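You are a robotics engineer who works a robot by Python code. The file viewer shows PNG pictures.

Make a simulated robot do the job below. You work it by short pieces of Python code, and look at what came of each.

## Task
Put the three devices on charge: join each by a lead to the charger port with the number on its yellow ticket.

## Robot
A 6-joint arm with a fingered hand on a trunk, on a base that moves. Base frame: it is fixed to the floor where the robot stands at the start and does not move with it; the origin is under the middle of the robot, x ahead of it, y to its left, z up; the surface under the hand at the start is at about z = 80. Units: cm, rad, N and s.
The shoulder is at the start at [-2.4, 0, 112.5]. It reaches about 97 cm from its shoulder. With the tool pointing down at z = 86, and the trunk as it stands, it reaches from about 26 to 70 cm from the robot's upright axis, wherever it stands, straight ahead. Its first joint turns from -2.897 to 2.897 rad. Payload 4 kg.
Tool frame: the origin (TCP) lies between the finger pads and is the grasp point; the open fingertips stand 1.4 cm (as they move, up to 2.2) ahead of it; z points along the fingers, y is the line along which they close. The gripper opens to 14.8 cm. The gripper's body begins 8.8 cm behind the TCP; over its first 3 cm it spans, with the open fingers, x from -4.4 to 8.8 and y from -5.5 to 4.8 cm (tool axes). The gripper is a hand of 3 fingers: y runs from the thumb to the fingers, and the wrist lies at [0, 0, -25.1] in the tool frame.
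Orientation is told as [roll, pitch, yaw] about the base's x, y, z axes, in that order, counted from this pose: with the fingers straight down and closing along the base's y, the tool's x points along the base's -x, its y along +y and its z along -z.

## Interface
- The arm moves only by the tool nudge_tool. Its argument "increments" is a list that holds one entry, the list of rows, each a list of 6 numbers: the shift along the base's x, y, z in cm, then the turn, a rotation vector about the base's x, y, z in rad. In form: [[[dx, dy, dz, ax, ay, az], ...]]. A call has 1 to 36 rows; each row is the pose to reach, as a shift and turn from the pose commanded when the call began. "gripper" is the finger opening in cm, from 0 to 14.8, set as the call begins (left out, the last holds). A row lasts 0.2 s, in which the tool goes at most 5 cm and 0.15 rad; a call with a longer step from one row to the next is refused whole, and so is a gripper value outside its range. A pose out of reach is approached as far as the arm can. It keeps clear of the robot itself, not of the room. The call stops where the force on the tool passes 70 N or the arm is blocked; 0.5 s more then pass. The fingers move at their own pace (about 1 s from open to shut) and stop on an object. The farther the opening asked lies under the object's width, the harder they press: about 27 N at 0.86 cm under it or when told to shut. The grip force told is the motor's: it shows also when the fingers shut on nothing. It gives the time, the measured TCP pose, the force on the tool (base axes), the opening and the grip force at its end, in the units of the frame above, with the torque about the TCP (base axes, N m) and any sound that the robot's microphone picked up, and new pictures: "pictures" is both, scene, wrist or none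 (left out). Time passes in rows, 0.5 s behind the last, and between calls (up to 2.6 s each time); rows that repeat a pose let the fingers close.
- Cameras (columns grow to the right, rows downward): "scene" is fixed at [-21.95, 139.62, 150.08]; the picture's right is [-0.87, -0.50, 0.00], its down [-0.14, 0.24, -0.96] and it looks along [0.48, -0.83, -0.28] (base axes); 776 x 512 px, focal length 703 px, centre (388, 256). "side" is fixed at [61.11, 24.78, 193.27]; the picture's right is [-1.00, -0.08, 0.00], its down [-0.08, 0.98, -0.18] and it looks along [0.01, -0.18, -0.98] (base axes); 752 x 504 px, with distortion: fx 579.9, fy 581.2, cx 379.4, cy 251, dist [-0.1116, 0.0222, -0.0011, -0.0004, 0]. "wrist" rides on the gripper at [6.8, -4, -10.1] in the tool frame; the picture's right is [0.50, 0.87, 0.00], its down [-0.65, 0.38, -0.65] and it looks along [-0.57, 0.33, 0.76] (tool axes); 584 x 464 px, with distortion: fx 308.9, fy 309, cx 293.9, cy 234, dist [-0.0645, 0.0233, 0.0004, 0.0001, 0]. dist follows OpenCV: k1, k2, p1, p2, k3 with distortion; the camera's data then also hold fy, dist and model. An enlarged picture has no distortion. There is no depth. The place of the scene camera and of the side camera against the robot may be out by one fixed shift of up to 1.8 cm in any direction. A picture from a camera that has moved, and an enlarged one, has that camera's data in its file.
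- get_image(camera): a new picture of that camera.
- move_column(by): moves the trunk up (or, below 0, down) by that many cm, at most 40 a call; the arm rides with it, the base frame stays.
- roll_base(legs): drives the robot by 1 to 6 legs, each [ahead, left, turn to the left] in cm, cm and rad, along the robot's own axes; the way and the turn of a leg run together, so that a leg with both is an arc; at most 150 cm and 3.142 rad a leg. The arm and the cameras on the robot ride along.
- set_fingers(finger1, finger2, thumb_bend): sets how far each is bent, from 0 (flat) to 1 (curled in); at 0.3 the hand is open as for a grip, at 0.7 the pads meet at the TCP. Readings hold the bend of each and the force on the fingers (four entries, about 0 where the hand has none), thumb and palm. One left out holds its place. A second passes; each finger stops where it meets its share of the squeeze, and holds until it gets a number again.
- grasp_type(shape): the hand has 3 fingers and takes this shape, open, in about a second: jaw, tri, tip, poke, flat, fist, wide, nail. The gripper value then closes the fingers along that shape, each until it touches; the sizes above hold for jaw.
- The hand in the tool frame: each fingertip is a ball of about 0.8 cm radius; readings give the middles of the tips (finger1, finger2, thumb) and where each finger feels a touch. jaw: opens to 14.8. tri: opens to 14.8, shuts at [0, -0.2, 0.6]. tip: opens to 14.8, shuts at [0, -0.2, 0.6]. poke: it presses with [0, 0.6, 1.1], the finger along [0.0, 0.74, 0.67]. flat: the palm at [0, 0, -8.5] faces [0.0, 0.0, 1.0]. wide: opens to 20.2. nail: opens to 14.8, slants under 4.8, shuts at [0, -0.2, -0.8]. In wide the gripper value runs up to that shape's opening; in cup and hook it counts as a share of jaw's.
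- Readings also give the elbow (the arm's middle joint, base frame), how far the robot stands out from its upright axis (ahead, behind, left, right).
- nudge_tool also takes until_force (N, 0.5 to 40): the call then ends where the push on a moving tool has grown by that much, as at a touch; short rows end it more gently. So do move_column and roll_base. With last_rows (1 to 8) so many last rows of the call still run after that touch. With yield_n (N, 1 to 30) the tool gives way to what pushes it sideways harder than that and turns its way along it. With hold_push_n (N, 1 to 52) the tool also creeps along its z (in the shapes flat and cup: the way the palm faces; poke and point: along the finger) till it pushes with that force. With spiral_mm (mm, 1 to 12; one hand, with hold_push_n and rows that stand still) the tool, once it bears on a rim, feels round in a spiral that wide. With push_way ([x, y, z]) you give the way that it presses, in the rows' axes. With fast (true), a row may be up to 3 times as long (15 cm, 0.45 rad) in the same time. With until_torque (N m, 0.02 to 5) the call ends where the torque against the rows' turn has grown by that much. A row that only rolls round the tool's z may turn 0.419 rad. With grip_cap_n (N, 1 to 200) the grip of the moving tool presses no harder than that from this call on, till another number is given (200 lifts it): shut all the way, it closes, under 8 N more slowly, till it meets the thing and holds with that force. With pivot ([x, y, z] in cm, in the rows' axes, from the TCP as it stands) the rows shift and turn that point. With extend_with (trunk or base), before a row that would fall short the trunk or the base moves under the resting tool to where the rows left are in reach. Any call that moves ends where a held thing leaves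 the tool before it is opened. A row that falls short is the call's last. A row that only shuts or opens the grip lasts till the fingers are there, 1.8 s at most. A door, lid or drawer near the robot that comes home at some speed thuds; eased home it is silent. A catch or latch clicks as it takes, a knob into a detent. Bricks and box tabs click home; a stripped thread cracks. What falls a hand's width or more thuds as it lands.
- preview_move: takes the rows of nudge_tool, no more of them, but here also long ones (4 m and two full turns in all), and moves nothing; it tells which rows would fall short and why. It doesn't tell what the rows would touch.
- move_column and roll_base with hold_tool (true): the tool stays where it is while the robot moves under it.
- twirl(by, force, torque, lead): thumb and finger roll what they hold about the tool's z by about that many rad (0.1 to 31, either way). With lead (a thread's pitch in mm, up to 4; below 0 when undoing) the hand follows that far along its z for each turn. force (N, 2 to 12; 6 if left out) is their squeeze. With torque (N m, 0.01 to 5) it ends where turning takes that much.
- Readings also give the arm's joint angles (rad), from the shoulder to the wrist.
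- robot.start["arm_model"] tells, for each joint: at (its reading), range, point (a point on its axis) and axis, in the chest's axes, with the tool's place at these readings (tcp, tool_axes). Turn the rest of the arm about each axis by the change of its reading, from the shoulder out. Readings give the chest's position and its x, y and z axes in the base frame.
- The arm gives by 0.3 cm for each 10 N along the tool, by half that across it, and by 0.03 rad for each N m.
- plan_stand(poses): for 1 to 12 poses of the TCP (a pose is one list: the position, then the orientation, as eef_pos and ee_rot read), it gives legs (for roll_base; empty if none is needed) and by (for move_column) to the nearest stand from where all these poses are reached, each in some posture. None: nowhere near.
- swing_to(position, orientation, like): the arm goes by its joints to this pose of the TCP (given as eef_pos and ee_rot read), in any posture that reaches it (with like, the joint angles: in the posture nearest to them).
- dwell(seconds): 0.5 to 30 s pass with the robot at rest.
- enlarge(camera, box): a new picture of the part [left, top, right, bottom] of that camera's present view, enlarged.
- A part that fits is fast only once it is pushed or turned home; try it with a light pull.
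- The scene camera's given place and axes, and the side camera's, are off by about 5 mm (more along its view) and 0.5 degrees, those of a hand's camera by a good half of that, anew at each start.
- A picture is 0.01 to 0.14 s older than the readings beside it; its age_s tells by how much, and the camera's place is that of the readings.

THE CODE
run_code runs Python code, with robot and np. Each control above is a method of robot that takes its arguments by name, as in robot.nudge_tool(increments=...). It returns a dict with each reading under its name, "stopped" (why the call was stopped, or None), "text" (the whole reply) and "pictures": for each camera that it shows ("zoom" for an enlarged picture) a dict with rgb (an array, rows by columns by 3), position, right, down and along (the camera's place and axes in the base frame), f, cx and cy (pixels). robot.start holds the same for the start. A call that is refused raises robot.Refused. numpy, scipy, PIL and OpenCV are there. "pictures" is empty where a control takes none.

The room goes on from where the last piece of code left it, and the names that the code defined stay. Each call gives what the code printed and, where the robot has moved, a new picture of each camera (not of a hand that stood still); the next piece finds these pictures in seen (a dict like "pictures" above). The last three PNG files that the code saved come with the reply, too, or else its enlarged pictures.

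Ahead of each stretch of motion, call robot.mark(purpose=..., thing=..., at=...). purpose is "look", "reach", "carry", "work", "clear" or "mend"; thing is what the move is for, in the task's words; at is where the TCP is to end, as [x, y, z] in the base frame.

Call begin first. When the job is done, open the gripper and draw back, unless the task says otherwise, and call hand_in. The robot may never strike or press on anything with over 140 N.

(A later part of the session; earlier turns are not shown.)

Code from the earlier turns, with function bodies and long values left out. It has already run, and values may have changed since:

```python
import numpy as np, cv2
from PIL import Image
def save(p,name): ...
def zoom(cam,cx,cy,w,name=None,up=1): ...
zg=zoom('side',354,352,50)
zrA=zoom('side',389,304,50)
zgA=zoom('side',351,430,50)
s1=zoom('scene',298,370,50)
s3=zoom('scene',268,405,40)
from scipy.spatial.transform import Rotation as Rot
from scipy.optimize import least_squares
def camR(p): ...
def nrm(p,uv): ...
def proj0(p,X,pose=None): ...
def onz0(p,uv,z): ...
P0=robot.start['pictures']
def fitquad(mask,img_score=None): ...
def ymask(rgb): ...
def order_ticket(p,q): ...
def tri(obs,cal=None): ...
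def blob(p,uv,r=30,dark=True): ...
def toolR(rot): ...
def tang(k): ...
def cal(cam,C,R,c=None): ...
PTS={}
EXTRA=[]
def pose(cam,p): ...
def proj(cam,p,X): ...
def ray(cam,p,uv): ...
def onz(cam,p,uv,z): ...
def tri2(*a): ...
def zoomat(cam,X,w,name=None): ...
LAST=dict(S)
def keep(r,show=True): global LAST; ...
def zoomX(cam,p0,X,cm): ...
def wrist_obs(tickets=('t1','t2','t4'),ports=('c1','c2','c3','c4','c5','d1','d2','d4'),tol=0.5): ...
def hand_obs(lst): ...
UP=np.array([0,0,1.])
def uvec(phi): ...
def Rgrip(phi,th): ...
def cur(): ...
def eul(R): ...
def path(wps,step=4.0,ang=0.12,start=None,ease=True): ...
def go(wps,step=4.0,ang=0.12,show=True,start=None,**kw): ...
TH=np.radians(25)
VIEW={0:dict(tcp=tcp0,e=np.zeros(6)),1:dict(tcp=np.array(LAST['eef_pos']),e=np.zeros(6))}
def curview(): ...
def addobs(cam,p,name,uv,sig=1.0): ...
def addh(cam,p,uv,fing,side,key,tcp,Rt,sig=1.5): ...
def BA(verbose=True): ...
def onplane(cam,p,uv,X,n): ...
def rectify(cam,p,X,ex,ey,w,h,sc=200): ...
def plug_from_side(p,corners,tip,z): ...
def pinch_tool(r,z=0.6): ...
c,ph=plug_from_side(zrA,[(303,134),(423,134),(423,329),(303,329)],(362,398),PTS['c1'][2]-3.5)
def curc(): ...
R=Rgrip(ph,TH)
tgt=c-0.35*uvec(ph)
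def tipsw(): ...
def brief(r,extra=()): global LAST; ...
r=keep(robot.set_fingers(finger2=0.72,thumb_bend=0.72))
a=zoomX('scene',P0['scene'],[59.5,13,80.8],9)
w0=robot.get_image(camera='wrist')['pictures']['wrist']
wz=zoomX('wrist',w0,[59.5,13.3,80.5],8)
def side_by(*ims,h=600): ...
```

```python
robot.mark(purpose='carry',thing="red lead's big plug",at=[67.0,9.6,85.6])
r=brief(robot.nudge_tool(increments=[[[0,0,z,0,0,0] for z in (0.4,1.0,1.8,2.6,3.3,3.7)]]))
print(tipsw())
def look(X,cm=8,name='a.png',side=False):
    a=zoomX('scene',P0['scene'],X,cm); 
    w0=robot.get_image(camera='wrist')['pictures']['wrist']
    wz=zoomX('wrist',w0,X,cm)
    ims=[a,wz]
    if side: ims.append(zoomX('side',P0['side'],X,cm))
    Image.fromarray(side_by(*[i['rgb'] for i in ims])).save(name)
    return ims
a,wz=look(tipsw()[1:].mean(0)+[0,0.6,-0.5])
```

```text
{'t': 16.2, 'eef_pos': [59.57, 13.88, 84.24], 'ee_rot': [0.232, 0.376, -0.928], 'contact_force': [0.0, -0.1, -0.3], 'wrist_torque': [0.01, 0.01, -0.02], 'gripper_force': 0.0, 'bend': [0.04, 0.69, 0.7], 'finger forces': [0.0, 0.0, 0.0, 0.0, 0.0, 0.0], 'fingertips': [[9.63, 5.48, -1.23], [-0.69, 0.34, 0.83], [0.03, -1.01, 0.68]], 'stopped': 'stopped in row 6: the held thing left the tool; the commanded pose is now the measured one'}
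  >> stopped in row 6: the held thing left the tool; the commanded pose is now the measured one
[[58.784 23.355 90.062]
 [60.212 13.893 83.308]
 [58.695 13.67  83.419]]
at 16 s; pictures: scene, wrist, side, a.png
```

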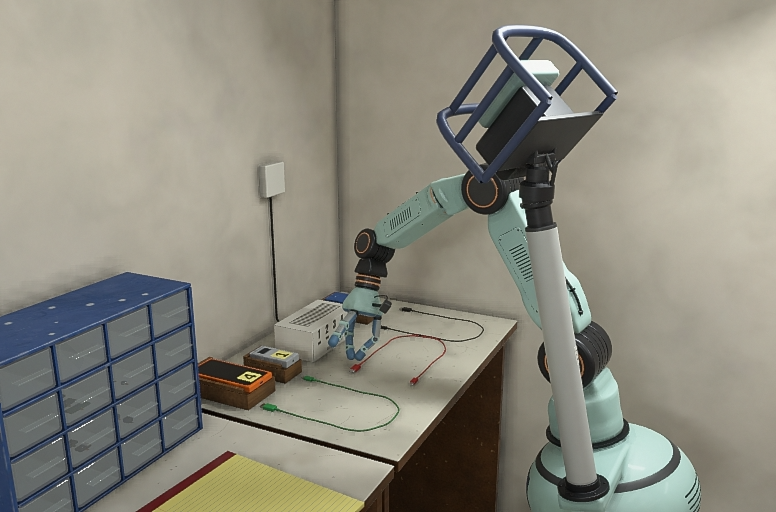

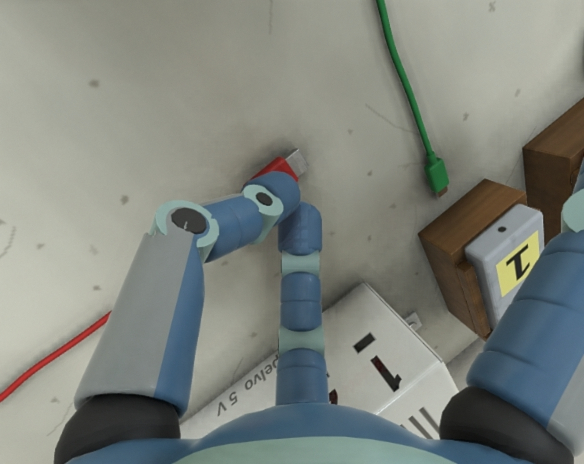

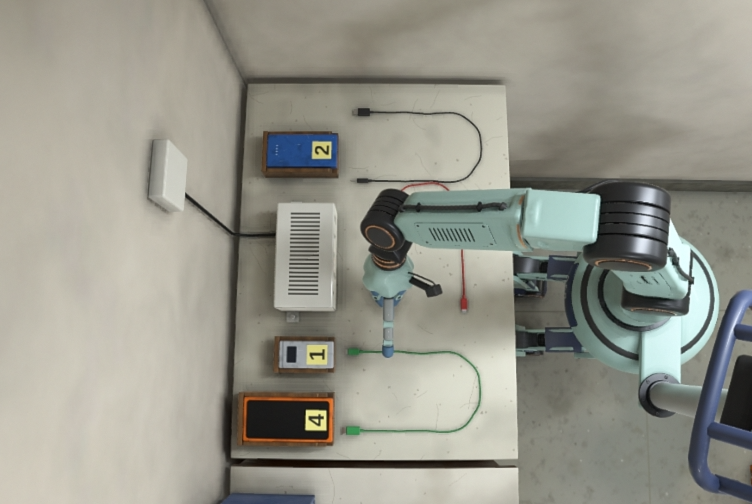

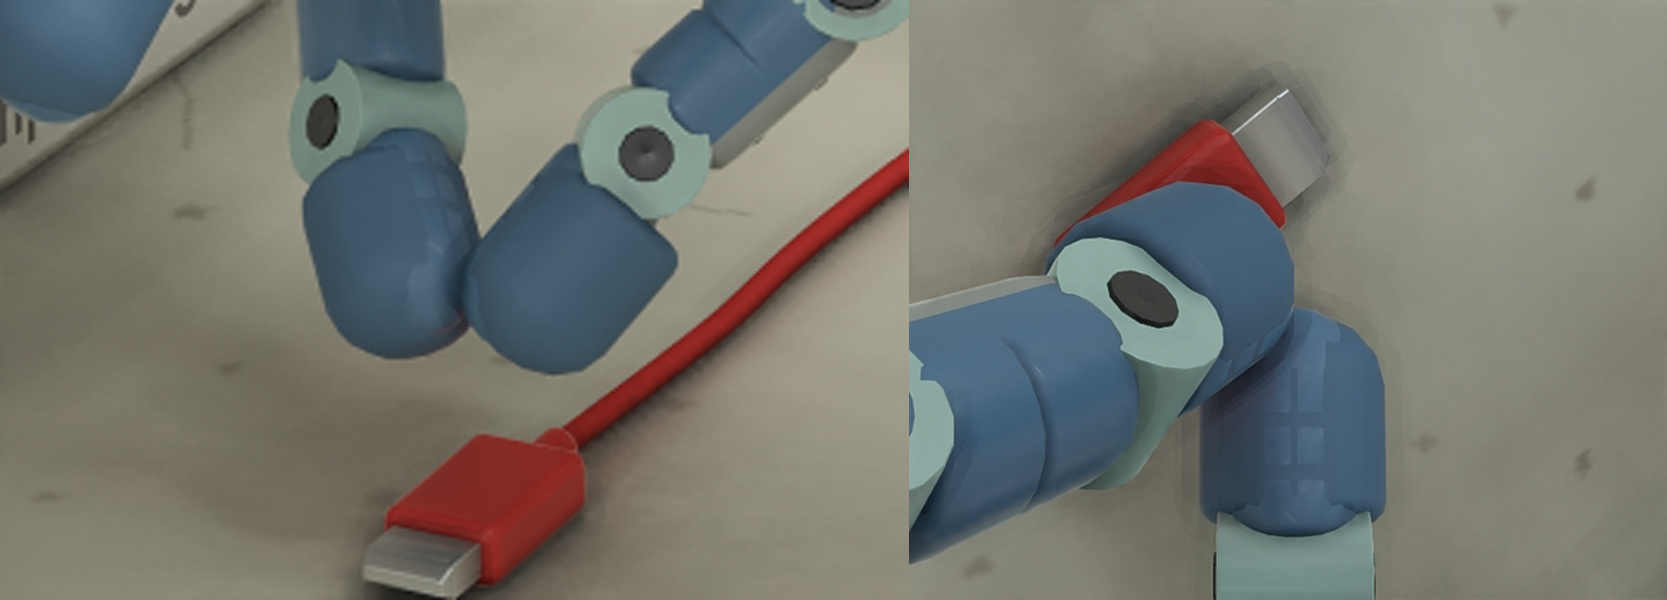

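```python
robot.mark(purpose='mend',thing="red lead's big plug",at=[59.5,14.2,81.3])
r=brief(robot.grasp_type(shape='nail'))
r=brief(robot.nudge_tool(increments=[[[0,0.1*i,-0.15*i,0,0,0] for i in range(1,5)]],gripper=2.8),('gripper_width','shape'))
print(tipsw())
a,wz=look(tipsw()[1:].mean(0)+[0,0.6,-0.5],cm=13)
```

```text
{'t': 17.1, 'eef_pos': [59.59, 13.88, 84.22], 'ee_rot': [0.232, 0.376, -0.928], 'contact_force': [-0.4, -1.5, -0.7], 'wrist_torque': [-0.03, -0.01, 0.03], 'gripper_force': 0.0, 'bend': [0.29, 0.31, 0.31], 'finger forces': [0.1, 0.1, 0.0, 0.1, 0.1, 0.0], 'fingertips': [[7.11, 4.21, 0.45], [-6.93, 3.98, 0.71], [-0.04, -8.17, 0.64]]}
{'t': 18.4, 'eef_pos': [59.46, 14.21, 83.68], 'ee_rot': [0.232, 0.376, -0.928], 'contact_force': [0.3, -0.1, -0.3], 'wrist_torque': [-0.03, 0.01, 0.04], 'gripper_force': 0.0, 'bend': [0.53, 0.54, 0.46], 'finger forces': [0.0, 0.0, 0.1, 0.1, 0.0, 0.0], 'fingertips': [[3.62, 2.07, 0.26], [-3.4, 2.0, 0.15], [0.03, -5.2, 0.56]], 'gripper_width': 7.74, 'shape': 'nail'}
[[59.151 18.083 85.217]
 [63.01  12.774 82.723]
 [55.113 11.788 82.072]]
at 19 s; pictures: scene, wrist, side, a.png
```

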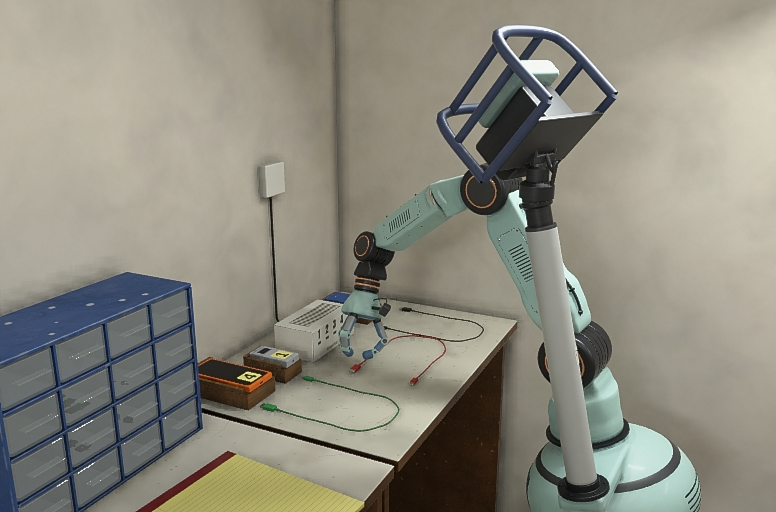

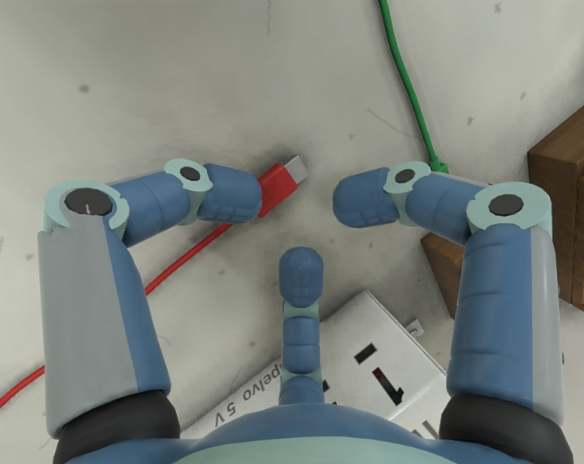

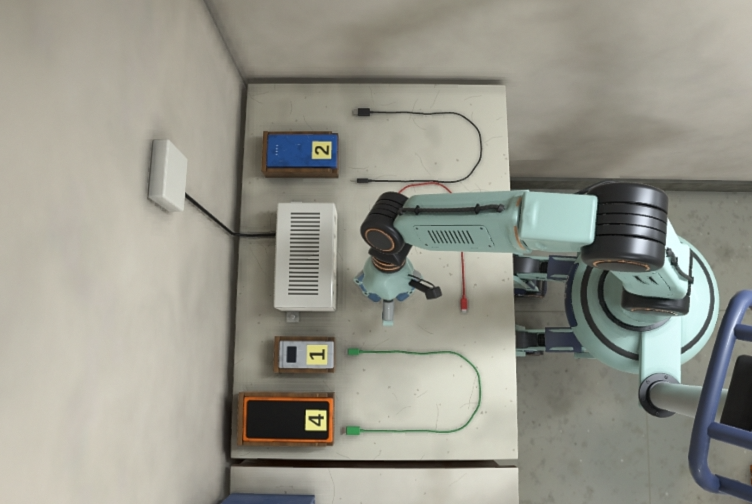

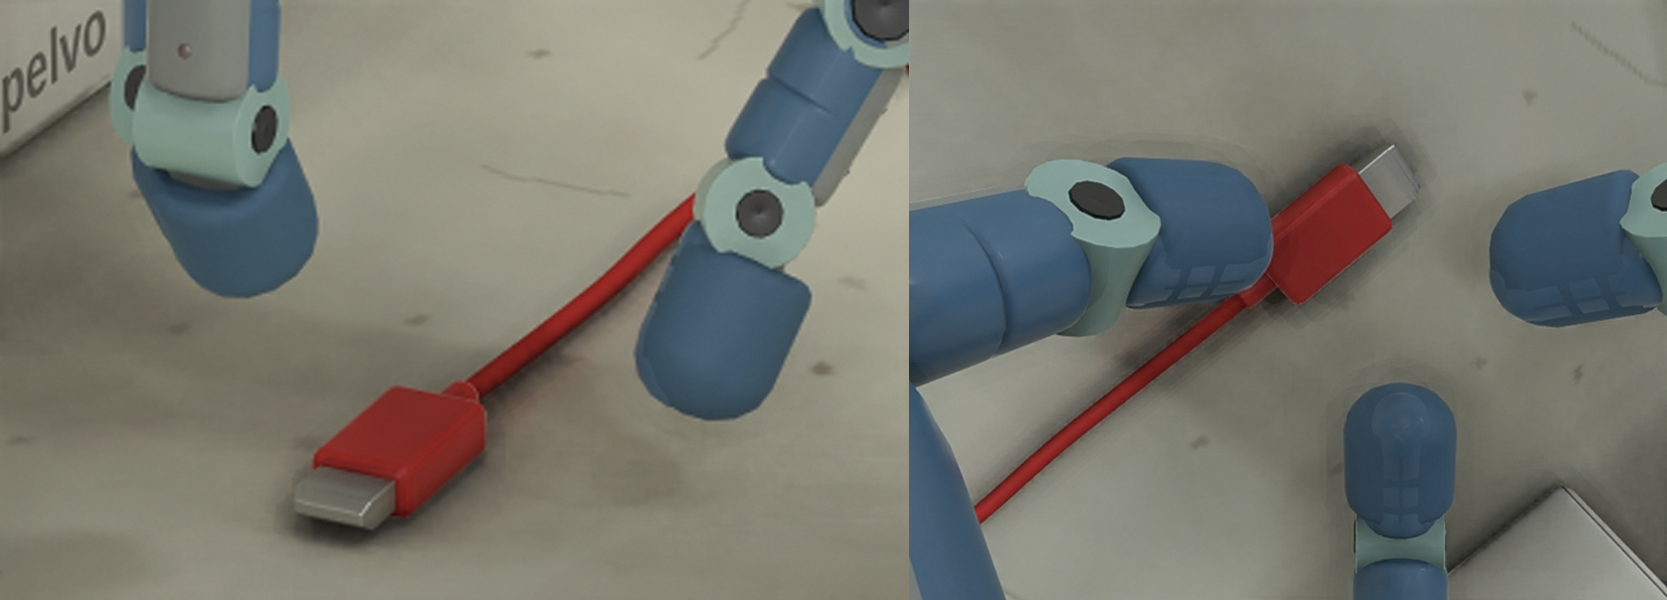

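```python
print(robot.preview_move(increments=[[[0,0,0,0,0,0]]])['text'])
Xs=np.array([54,31,79.6])
pa=zoomX('scene',P0['scene'],Xs,20); pb=zoomX('side',P0['side'],Xs,22)
ex,ey=np.array([1.,0,0]),np.array([0,1.,0])
best=[]
for z in np.arange(79.2,80.2,0.05):
    ims=[cv2.cvtColor(rectify(c,p,np.array([54,31,z]),ex,ey,13,10,30),cv2.COLOR_RGB2GRAY).astype(np.float32) for c,p in (('scene',pa),('side',pb))]
    ims=[cv2.GaussianBlur(i,(0,0),2)-cv2.GaussianBlur(i,(0,0),10) for i in ims]
    best.append((round(float(np.corrcoef(ims[0].ravel(),ims[1].ravel())[0,1]),3),round(z,2)))
print(best)
zt=max(best)[1]
DZ=PTS['c1'][2]-zt; print('port height over table',DZ)
a,wz=look([59.5,13.8,82],cm=13)
```

```text
every row is in reach
fingertips at the last pose, as now bent (base frame): [[59.4, 16.0, 85.3], [61.5, 13.1, 83.9], [57.5, 12.7, 83.8]]
[(-0.075, np.float64(79.2)), (-0.107, np.float64(79.25)), (-0.091, np.float64(79.3)), (0.035, np.float64(79.35)), (0.322, np.float64(79.4)), (0.724, np.float64(79.45)), (0.972, np.float64(79.5)), (0.803, np.float64(79.55)), (0.39, np.float64(79.6)), (0.06, np.float64(79.65)), (-0.095, np.float64(79.7)), (-0.124, np.float64(79.75)), (-0.086, np.float64(79.8)), (-0.04, np.float64(79.85)), (-0.015, np.float64(79.9)), (-0.005, np.float64(79.95)), (0.01, np.float64(80.0)), (0.036, np.float64(80.05)), (0.065, np.float64(80.1)), (0.073, np.float64(80.15))]
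port height over table 4.224290547503344
at 19 s; pictures: scene, wrist, side, a.png
```

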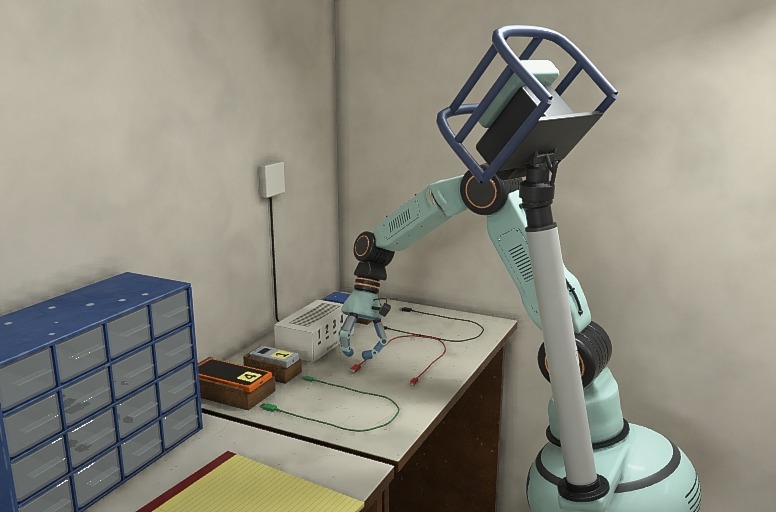

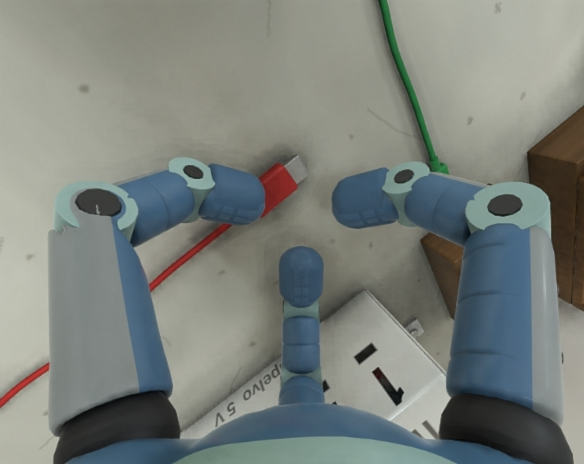

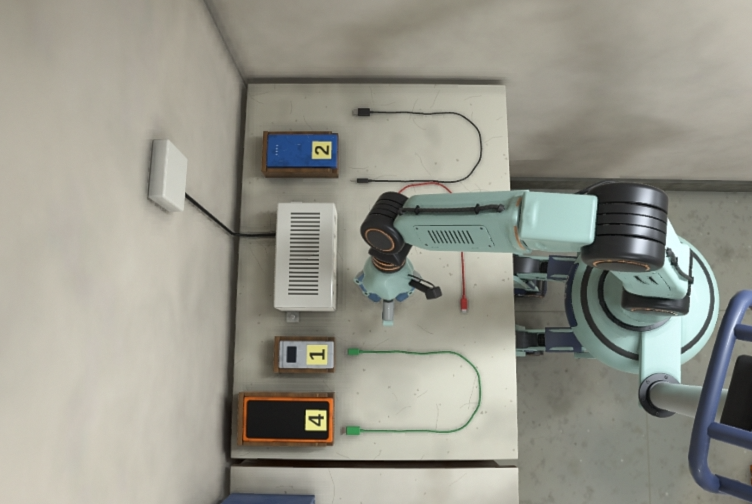

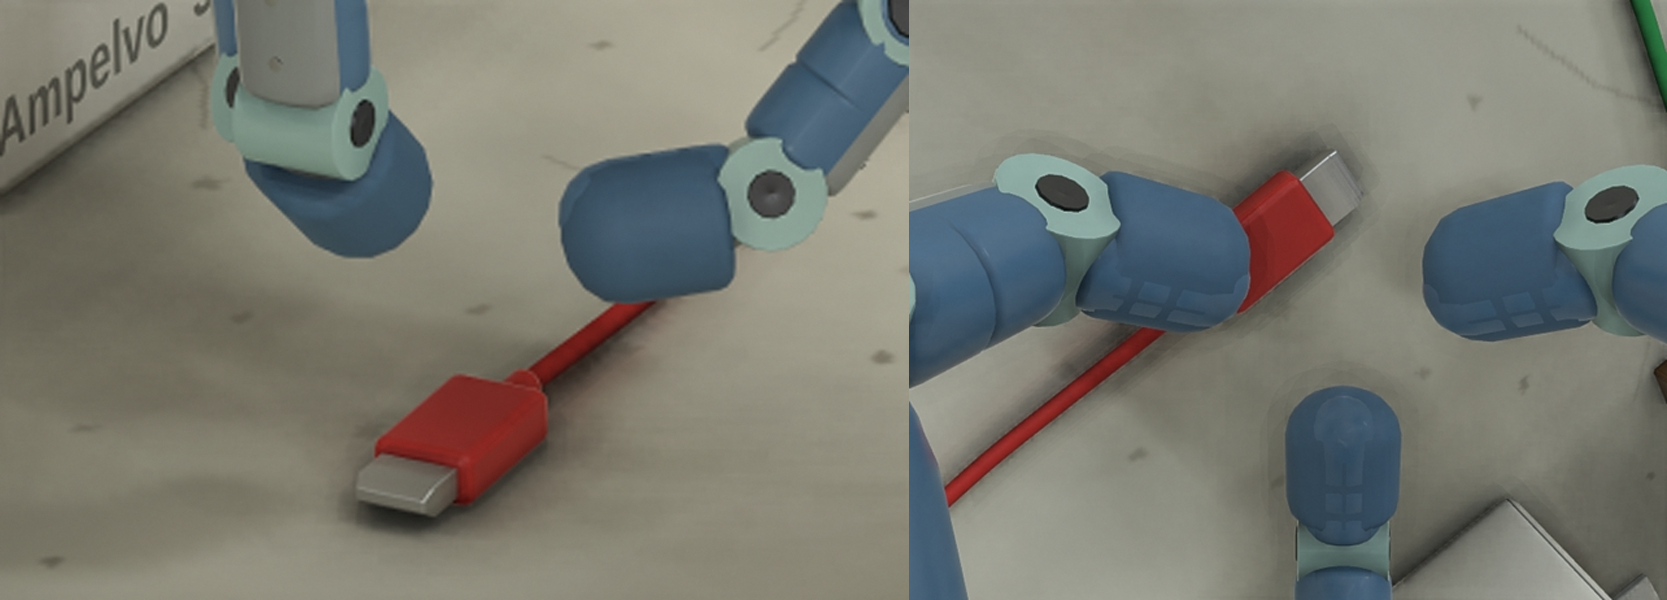

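```python
ZTAB=79.98
EXTRA[:]=[lambda g,hp:(g('c1')[2]-(ZTAB+4.22))/0.03]
wrist_obs(tickets=(),ports=('c1',))
BA()
PHI=np.arctan2(PTS['c5'][0]-PTS['c1'][0],PTS['c1'][1]-PTS['c5'][1]); U=uvec(PHI); LV=np.cross(UP,U); print(np.degrees(PHI))
MOD={'A':dict(L=2.6,w=0.8,h=0.4,l=0.9,mw=0.6,mh=0.225),'C':dict(L=2.2,w=0.63,h=0.33,l=0.66,mw=0.42,mh=0.13),'J':dict(L=2.4,w=0.43,h=0.43,l=1.4,mw=0.175,mh=0.175)}
def boxedges(x0,x1,w,h):
    V=np.array([[x,y,z] for x in (x0,x1) for y in (-w,w) for z in (-h,h)])
    return [(V[i],V[j]) for i in range(8) for j in range(i) if np.sum(V[i]!=V[j])==1]
def overlay(cam,p,kind,o,R,up=1.0,extra=()):
    m=MOD[kind]; im=cv2.resize(p['rgb'],None,fx=up,fy=up,interpolation=cv2.INTER_CUBIC)
    for col,ed in (((0,255,255),boxedges(-m['L'],0,m['w'],m['h'])),((255,255,0),boxedges(0,m['l'],m['mw'],m['mh']))):
        for a,b in ed:
            q=(proj(cam,p,o+np.array([a,b])@R.T)+0.5)*up-0.5
            cv2.line(im,tuple(int(round(v*16)) for v in q[0]),tuple(int(round(v*16)) for v in q[1]),col,1,cv2.LINE_AA,4)
    for X in extra:
        q=(proj(cam,p,X)[0]+0.5)*up-0.5; cv2.drawMarker(im,(int(q[0]),int(q[1])),(255,0,255),cv2.MARKER_CROSS,14,1)
    return im
def Rz(a): return Rot.from_euler('z',a).as_matrix()
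c,ph=plug_from_side(zrA,[(303,134),(423,134),(423,329),(303,329)],(362,398),ZTAB+0.7); print(c,np.degrees(ph))
o=np.r_[c[:2],ZTAB+0.4]+(1.3+0.3)*uvec(ph)
a,wz=look(o-0.8*uvec(ph),cm=6)
Image.fromarray(np.hstack([overlay('scene',a,'A',o,Rz(ph),600/512)[:600],overlay('wrist',wz,'A',o,Rz(ph),600/wz['rgb'].shape[0])[:600]])).save('a.png')
```

```text
[('c1', array([ 0.06, -0.11]), np.float64(1.18))]
cost 21.96651953748278 n 314
{'scene': array([-0.542, -0.597,  0.884,  0.002, -0.006, -0.004]), 'side': array([-0.678, -0.574,  1.339,  0.003,  0.   , -0.002]), 'wrist': array([-0.3  ,  0.284, -0.272,  0.   , -0.004, -0.001])} shift [-0.566 -0.545  1.046] {'a2': array([ 6.679, -4.882,  0.928]), 'a3': array([ 7.832, -1.677,  0.846])}
[[-0.011  0.031 -0.01   0.002 -0.001  0.   ]
 [ 0.036 -0.046 -0.01  -0.001 -0.001  0.   ]
 [-0.028 -0.044 -0.004 -0.001  0.002 -0.002]
 [-0.022  0.081  0.026 -0.    -0.     0.001]
 [ 0.027 -0.014  0.044 -0.    -0.    -0.   ]]
bad [] []
c1 [69.831 13.29  84.183] [0.056 0.049 0.03 ]
c2 [70.103  9.7   84.181] [0.057 0.051 0.033]
c4 [70.658  2.504 84.181] [0.059 0.053 0.033]
c5 [70.929 -1.095 84.182] [0.061 0.054 0.033]
d1 [68.989 24.576 84.181] [0.058 0.052 0.032]
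d2 [ 72.005 -15.363  84.18 ] [0.074 0.065 0.033]
d4 [68.09  36.551 84.179] [0.067 0.06  0.033]
4.365555630478951
[59.496 13.649 80.68 ] 94.22233414277905
at 19 s; pictures: a.png
```

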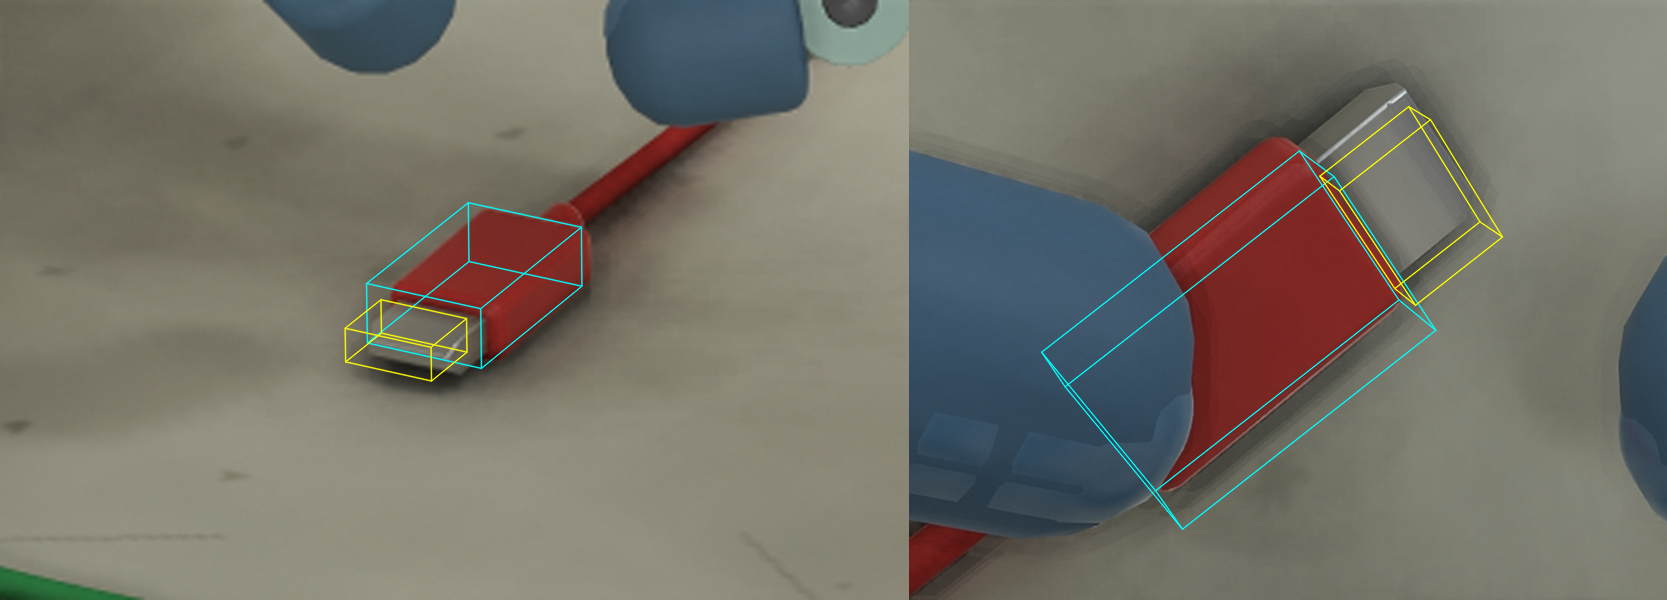

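```python
_zoom0=zoom
def zoom(cam,cx,cy,w,name=None,up=1):
    p=dict(_zoom0(cam,cx,cy,w,name)); p['tcp']=np.array(LAST['eef_pos']); return p
def pose(cam,p):
    C,R=cal(cam,np.array(p['position'],float),camR(p))
    if cam=='wrist' and 'tcp' in p:
        for v in VIEW.values():
            if np.allclose(v['tcp'],p['tcp']):
                d=Rot.from_rotvec(v['e'][3:]).as_matrix(); return v['tcp']+v['e'][:3]+d@(C-v['tcp']),d@R
    return C,R
def score_img(rgb,col):
    r=cv2.GaussianBlur(rgb.astype(np.float32),(0,0),1.2); R_,G,B=r[...,0],r[...,1],r[...,2]; s=R_+G+B+20
    if col=='red': m=(R_-np.maximum(G,B))/s>0.17
    elif col=='green': m=(G-np.maximum(R_,B))/s>0.105
    else: m=(r.max(2)<BLK)&(B-R_<14)
    fing=((B-R_)/s>0.07)&(B>=G*0.98)|((G-R_)/s>0.035)&((B-R_)/s>0.02)&~m&(B>0.82*G)
    return m,fing
BLK=72
def fitplug(kind,col,views,o,R,free=(0,1,2,3,4,5),clicks=(),show='a.png',rad=0.13,verbose=True):
    m=MOD[kind]
    inner=np.array([[x,y,z] for x in (-m['L']+rad,-rad) for y in (-m['w']+rad,m['w']-rad) for z in (-m['h']+rad,m['h']-rad)])
    data=[]
    for cam,p in views:
        mask,fing=score_img(p['rgb'],col)
        mask=cv2.morphologyEx(mask.astype(np.uint8),cv2.MORPH_CLOSE,np.ones((7,7)))
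        cs,_=cv2.findContours(mask,cv2.RETR_EXTERNAL,cv2.CHAIN_APPROX_NONE)
        pts=np.vstack([c.reshape(-1,2) for c in cs if len(c)>60])
        bad=cv2.dilate(cv2.morphologyEx(fing.astype(np.uint8),cv2.MORPH_OPEN,np.ones((5,5))),np.ones((13,13)))>0
        H,W=mask.shape
        ok=~bad[pts[:,1],pts[:,0]]&(pts[:,0]>1)&(pts[:,1]>1)&(pts[:,0]<W-2)&(pts[:,1]<H-2)
        data.append((cam,p,pose(cam,p),pts[ok][::3].astype(float)))
    def mk(x):
        v=np.zeros(6); v[list(free)]=x
        return o+v[:3],R@Rot.from_rotvec(v[3:]).as_matrix()
    def pin(p,CR,X):
        Y=(X-CR[0])@CR[1]; return np.c_[p['f']*Y[:,0]/Y[:,2]+p['cx'],p['f']*Y[:,1]/Y[:,2]+p['cy']],Y[:,2].mean()
    def sd(q,pts):
        h=cv2.convexHull(q.astype(np.float32),returnPoints=False).ravel(); q=q[h]
        a=q; b=np.roll(q,-1,0); e=b-a; d=pts[:,None]-a[None]
        t=np.clip((d*e).sum(2)/((e*e).sum(1)+1e-9),0,1); dist=np.linalg.norm(d-t[...,None]*e,axis=2).min(1)
        cr=e[None,:,0]*d[...,1]-e[None,:,1]*d[...,0]
        return np.where((cr>=0).all(1)|(cr<=0).all(1),-dist,dist)
    metal=np.array([[x,y,z] for x in (0,m['l']) for y in (-m['mw'],m['mw']) for z in (-m['mh'],m['mh'])])
    rel=np.array([[x,y,z] for x in (-m['L'],-m['L']-4) for y in (-.3,.3) for z in (-.3,.3)])
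    def res(x,sel,split=False):
        oo,RR=mk(x); out=[]
        for (cam,p,CR,pts),s in zip(data,sel):
            q,d=pin(p,CR,oo+inner@RR.T); out.append(((sd(q,pts[s])+0.5)*d/p['f']-rad) if s.any() else np.zeros(0))
        for cam,p,X,uv in clicks:
            q,d=pin(p,pose(cam,p),(oo+RR@np.array(X))[None]); out+= [(q[0]-uv)*d/p['f']]*8
        out.append(x*0.02)
        return out if split else np.concatenate(out)
    x=np.zeros(len(free))
    for fs,gate in ((0.15,0.6),(0.06,0.3),(0.03,0.15),(0.02,0.1)):
        oo,RR=mk(x); sel=[]
        for cam,p,CR,pts in data:
            q,d=pin(p,CR,oo+inner@RR.T); k=d/p['f']
            s=abs(sd(q,pts)*k-rad)<gate
            if fs<0.1:
                s&=sd(pin(p,CR,oo+rel@RR.T)[0],pts)*k>0.03
                s&=(sd(pin(p,CR,oo+metal@RR.T)[0],pts)*k>0.05)
            sel.append(s)
        so=least_squares(res,x,args=(sel,),loss='cauchy',f_scale=fs); x=so.x
    oo,RR=mk(x); rr=res(x,sel,True)
    e=Rot.from_matrix(RR).as_euler('xyz',degrees=True)
    if verbose: print('plug o',np.round(oo,3),'roll,pitch(+ = nose down),yaw',np.round(e,1),'rms',[(len(r),round(float(np.sqrt(np.mean(r**2))),3)) for r in rr[:len(data)] if len(r)])
    if show:
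        ims=[]
        for (cam,p,CR,pts),s in zip(data,sel):
            up=600/p['rgb'].shape[0]; im=overlay(cam,p,kind,oo,RR,up)[:600]
            for a in pts[s]: cv2.circle(im,tuple(int(v) for v in (a+0.5)*up),1,(255,255,255),-1)
            ims.append(im)
        Image.fromarray(np.hstack(ims)).save(show)
    return oo,RR
a,wz=look(o-0.8*uvec(ph),cm=6)
o,Rp=fitplug('A','red',[('scene',a),('wrist',wz)],o+[-0.2,0,0],Rz(ph))
```

```text
plug o [59.09  15.175 80.426] roll,pitch(+ = nose down),yaw [ 6.7  0.9 95.3] rms [(78, 0.031), (99, 0.01)]
at 19 s; pictures: a.png
```

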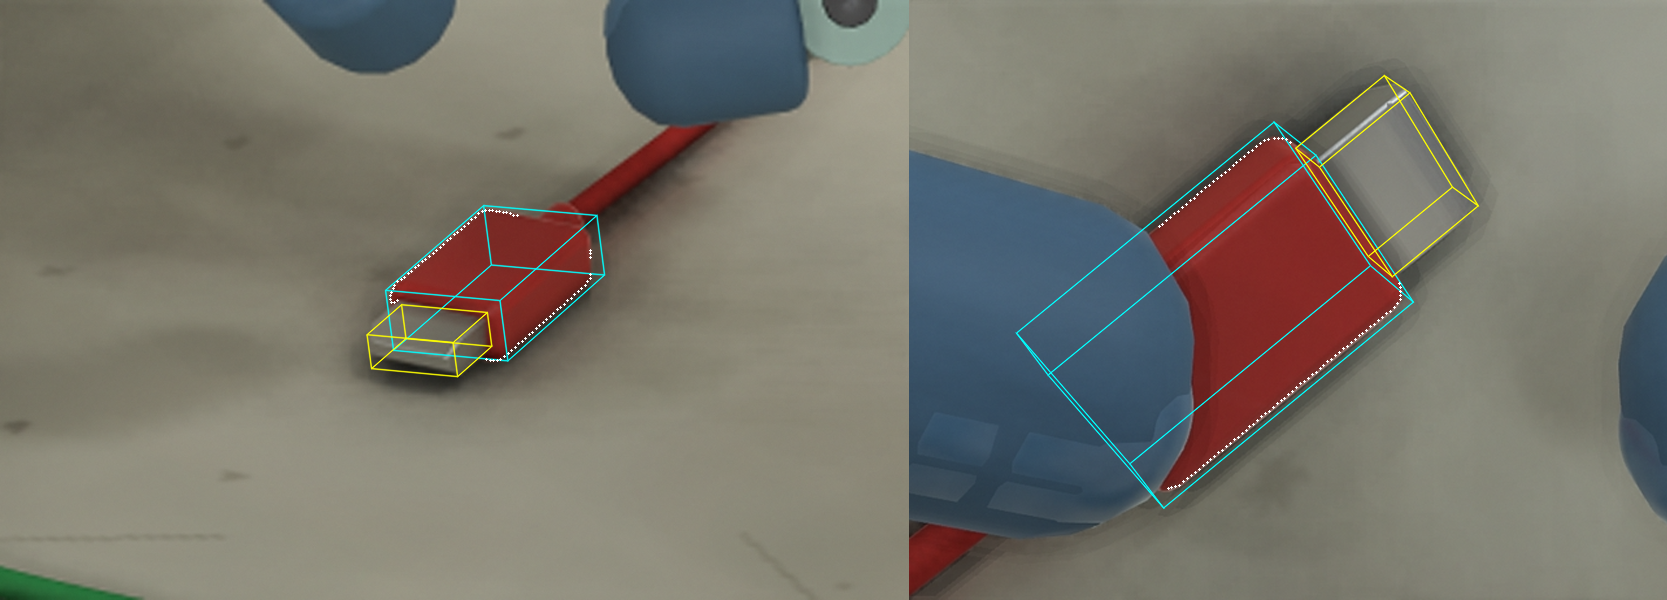

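```python
import io,contextlib,re
def rms_of(*a_,**k):
    f=io.StringIO()
    with contextlib.redirect_stdout(f): out=fitplug(*a_,show=None,**k)
    v=re.findall(r'\((\d+), ([\d.]+)\)',f.getvalue()); return [float(x[1]) for x in v],out
cg,phg=plug_from_side(zgA,[(311,194),(509,196),(507,325),(309,323)],(240,258),ZTAB+0.7)
og=np.r_[cg[:2],ZTAB+0.4]+1.3*uvec(phg)
for rad in (0.13,0.18):
  for h in (0.36,0.38,0.4):
    for w in (0.78,0.8):
        MOD['A'].update(h=h,w=w)
        r1,(o1,_)=rms_of('A','green',[('scene',s3),('side',zgA)],og,Rz(phg),free=(0,1,2,5),rad=rad)
        r2,(o2,_)=rms_of('A','red',[('scene',a),('wrist',wz)],o,Rz(ph),free=(0,1,2,5),rad=rad)
        print(rad,h,w,r1,r2,o1[2],o2[2])
cgc,phc=plug_from_side(zg,[(287,197),(454,199),(452,294),(285,292)],(235,244),ZTAB+0.6)
oc=np.r_[cgc[:2],ZTAB+0.33]+1.1*uvec(phc)
for rad in (0.13,0.18):
  for h in (0.3,0.325,0.35):
    for w in (0.6,0.62):
        MOD['C'].update(h=h,w=w)
        r1,(o1,_)=rms_of('C','green',[('scene',s1),('side',zg)],oc,Rz(phc),free=(0,1,2,5),rad=rad)
        print('C',rad,h,w,r1,o1[2])
```

```text
0.13 0.36 0.78 [0.045, 0.013] [0.022, 0.018] 80.36752912977047 80.43902572492694
0.13 0.36 0.8 [0.03, 0.018] [0.018, 0.026] 80.38247900866175 80.48211942838978
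0.13 0.38 0.78 [0.022, 0.012] [0.007, 0.017] 80.3912958240186 80.4828452665474
0.13 0.38 0.8 [0.014, 0.02] [0.03, 0.013] 80.39781485045845 80.43007457157653
0.13 0.4 0.78 [0.011, 0.012] [0.012, 0.018] 80.39936827382735 80.47737604492973
0.13 0.4 0.8 [0.015, 0.022] [0.041, 0.016] 80.3986931046114 80.40430218467966
0.18 0.36 0.78 [0.053, 0.017] [0.043, 0.035] 80.33757260492969 80.48652237809571
0.18 0.36 0.8 [0.061, 0.009] [0.032, 0.014] 80.3537971360209 80.46601124326168
0.18 0.38 0.78 [0.052, 0.015] [0.026, 0.025] 80.36128269215176 80.45605796252984
0.18 0.38 0.8 [0.036, 0.011] [0.022, 0.01] 80.37592828990543 80.45319843383128
0.18 0.4 0.78 [0.027, 0.013] [0.015, 0.019] 80.38548550832643 80.44086813421627
0.18 0.4 0.8 [0.015, 0.012] [0.021, 0.008] 80.39723671258356 80.43801757696025
C 0.13 0.3 0.6 [0.032, 0.024] 80.30151627675548
C 0.13 0.3 0.62 [0.02, 0.012] 80.31992920526058
C 0.13 0.325 0.6 [0.012, 0.025] 80.31863633453341
C 0.13 0.325 0.62 [0.014, 0.012] 80.3235617585218
C 0.13 0.35 0.6 [0.021, 0.024] 80.3196211710872
C 0.13 0.35 0.62 [0.032, 0.012] 80.31004211074577
C 0.18 0.3 0.6 [0.062, 0.024] 80.27589889171713
C 0.18 0.3 0.62 [0.048, 0.008] 80.35795183440749
C 0.18 0.325 0.6 [0.029, 0.024] 80.30741032332531
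C 0.18 0.325 0.62 [0.017, 0.008] 80.32219373911559
C 0.18 0.35 0.6 [0.009, 0.024] 80.31972131520301
C 0.18 0.35 0.62 [0.01, 0.008] 80.32335573891277
at 19 s; pictures: none, as the robot has not moved
```

```python
MOD['A'].update(w=0.8,h=0.4,rad=0.18); MOD['C'].update(w=0.62,h=0.33,rad=0.17); MOD['J'].update(rad=0.18)
_fp=fitplug
def fitplug(kind,col,views,o,R,**k): return _fp(kind,col,views,o,R,rad=MOD[kind]['rad'],**k)
o,Rp=fitplug('A','red',[('scene',a),('wrist',wz)],o,Rz(ph),show=None)
ph=np.arctan2(Rp[1,0],Rp[0,0]); R=Rgrip(ph,TH)
tgt=o-1.7*uvec(ph); tgt[2]=81.3
r=go([(tgt-R@pinch_tool(1.85,-0.8),R)],step=1.5,start=curc(),show=False); brief(r); print(tipsw())
r=brief(robot.nudge_tool(increments=[[[0,0,-0.12*i,0,0,0] for i in range(1,10)]],until_force=3)); print(tipsw())
def touchw():
    p,R=cur(); return [None if t is None else np.round(p+R@np.array(t),2) for t in LAST.get('touch',[])]
print(touchw())
a,wz=look(o-1.2*uvec(ph),cm=10)
```

```text
plug o [59.069 15.198 80.451] roll,pitch(+ = nose down),yaw [ 1.4 -0.1 96.2] rms [(79, 0.023), (104, 0.008)]
{'t': 20.1, 'eef_pos': [59.45, 14.63, 80.8], 'ee_rot': [0.232, 0.376, -0.894], 'contact_force': [-0.6, -1.2, 0.3], 'wrist_torque': [-0.03, 0.0, -0.01], 'gripper_force': 0.2, 'bend': [0.67, 0.68, 0.56], 'finger forces': [0.1, 0.1, 0.0, 0.0, 0.1, 0.0], 'fingertips': [[1.89, 1.03, -0.82], [-1.85, 1.13, -0.75], [0.02, -2.22, -0.81]]}
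[[59.221 16.214 82.457]
 [61.478 13.586 81.041]
 [57.673 13.095 81.066]]
{'t': 21.6, 'eef_pos': [59.29, 14.78, 80.66], 'ee_rot': [0.229, 0.378, -0.898], 'contact_force': [0.7, -0.1, 0.2], 'wrist_torque': [-0.02, -0.02, 0.02], 'gripper_force': 0.1, 'bend': [0.67, 0.68, 0.56], 'finger forces': [0.1, 0.1, 0.0, 0.1, 0.8, 0.0], 'fingertips': [[1.89, 1.03, -0.82], [-1.85, 1.13, -0.75], [0.02, -2.22, -0.81]], 'touch': [None, None, [-0.41, -2.56, -0.1]], 'stopped': "stopped in row 5: the force on the tool changed by as much as was asked; the commanded pose now lies on the row's line, as far along as the tool got"}
[[59.072 16.365 82.317]
 [61.316 13.73  80.894]
 [57.509 13.25  80.932]]
[None, None, array([57.45, 13.05, 80.06])]
at 22 s; pictures: scene, wrist, side, a.png
```

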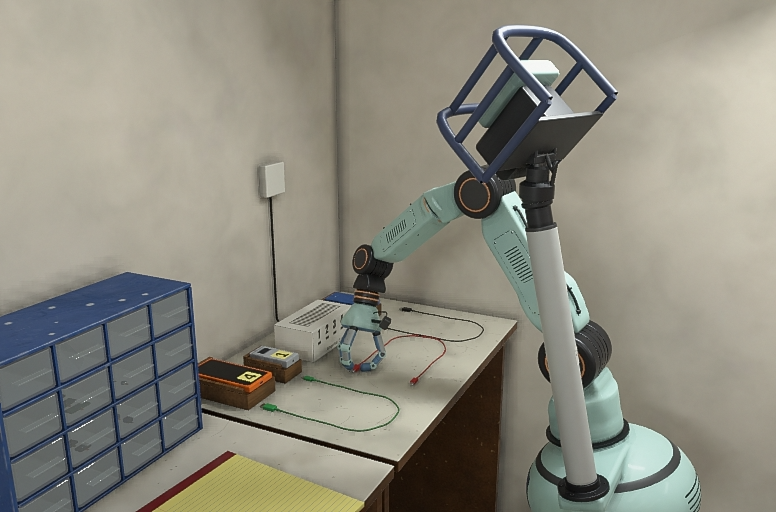

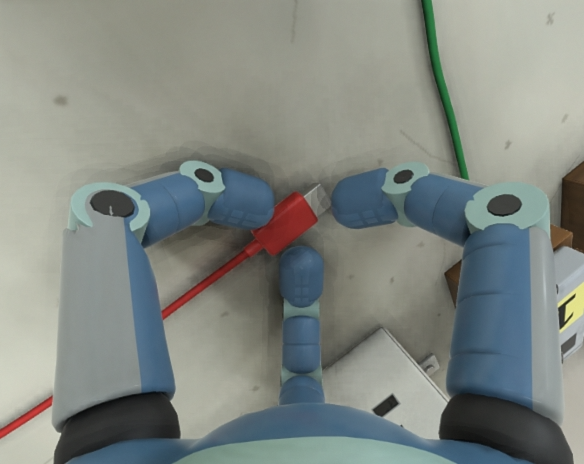

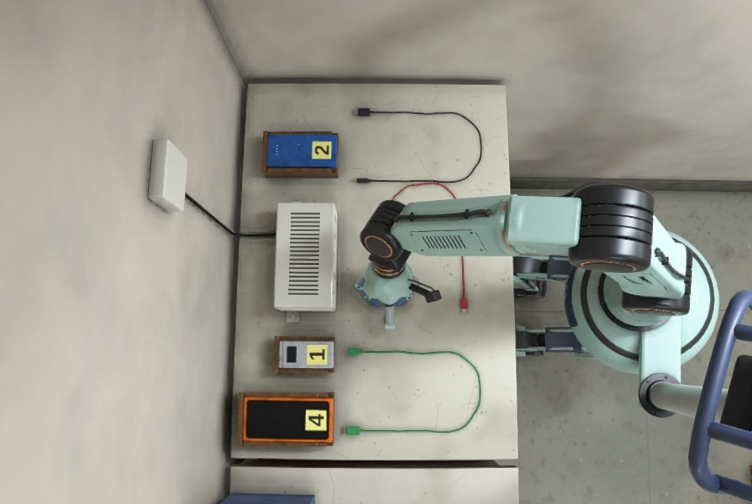

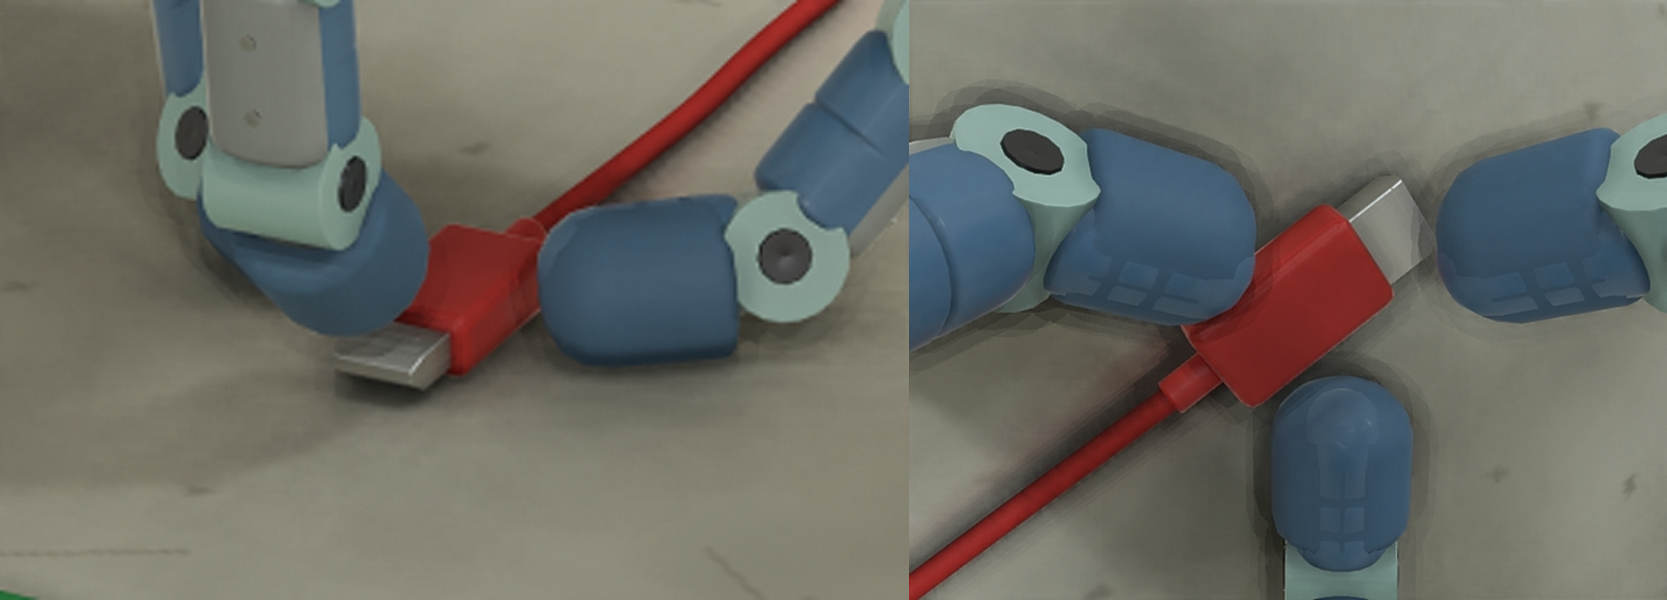

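```python
robot.mark(purpose='reach',thing="red lead's big plug",at=list(LAST['eef_pos']))
r=brief(robot.nudge_tool(increments=[[[0]*6]*2],gripper=0,grip_cap_n=5,hold_push_n=4,push_way=[0,0,-1]),('gripper_width',)); print(tipsw(),touchw())
a,wz=look(o-1.2*uvec(ph),cm=8)
```

```text
{'t': 23.4, 'eef_pos': [59.19, 14.97, 80.51], 'ee_rot': [0.229, 0.378, -0.898], 'contact_force': [0.2, 0.5, 3.6], 'mean force': [0.1, 1.49, 3.22], 'wrist_torque': [0.01, 0.05, 0.01], 'gripper_force': 4.9, 'bend': [0.74, 0.71, 0.58], 'finger forces': [4.2, 3.9, 0.0, 0.1, 6.1, 0.0], 'fingertips': [[0.83, 0.54, -0.75], [-1.31, 0.93, -0.9], [0.0, -1.74, -0.92]], 'touch': [[0.26, 0.5, -0.15], [-1.08, 0.14, -0.31], [-0.33, -1.42, -0.32]], 'gripper_width': 1.44}
[[59.184 15.549 81.609]
 [60.747 14.141 81.037]
 [57.817 13.639 80.976]] [array([59.45, 15.37, 80.85]), array([59.94, 14.13, 80.42]), array([58.24, 13.83, 80.38])]
at 23 s; pictures: scene, wrist, side, a.png
```

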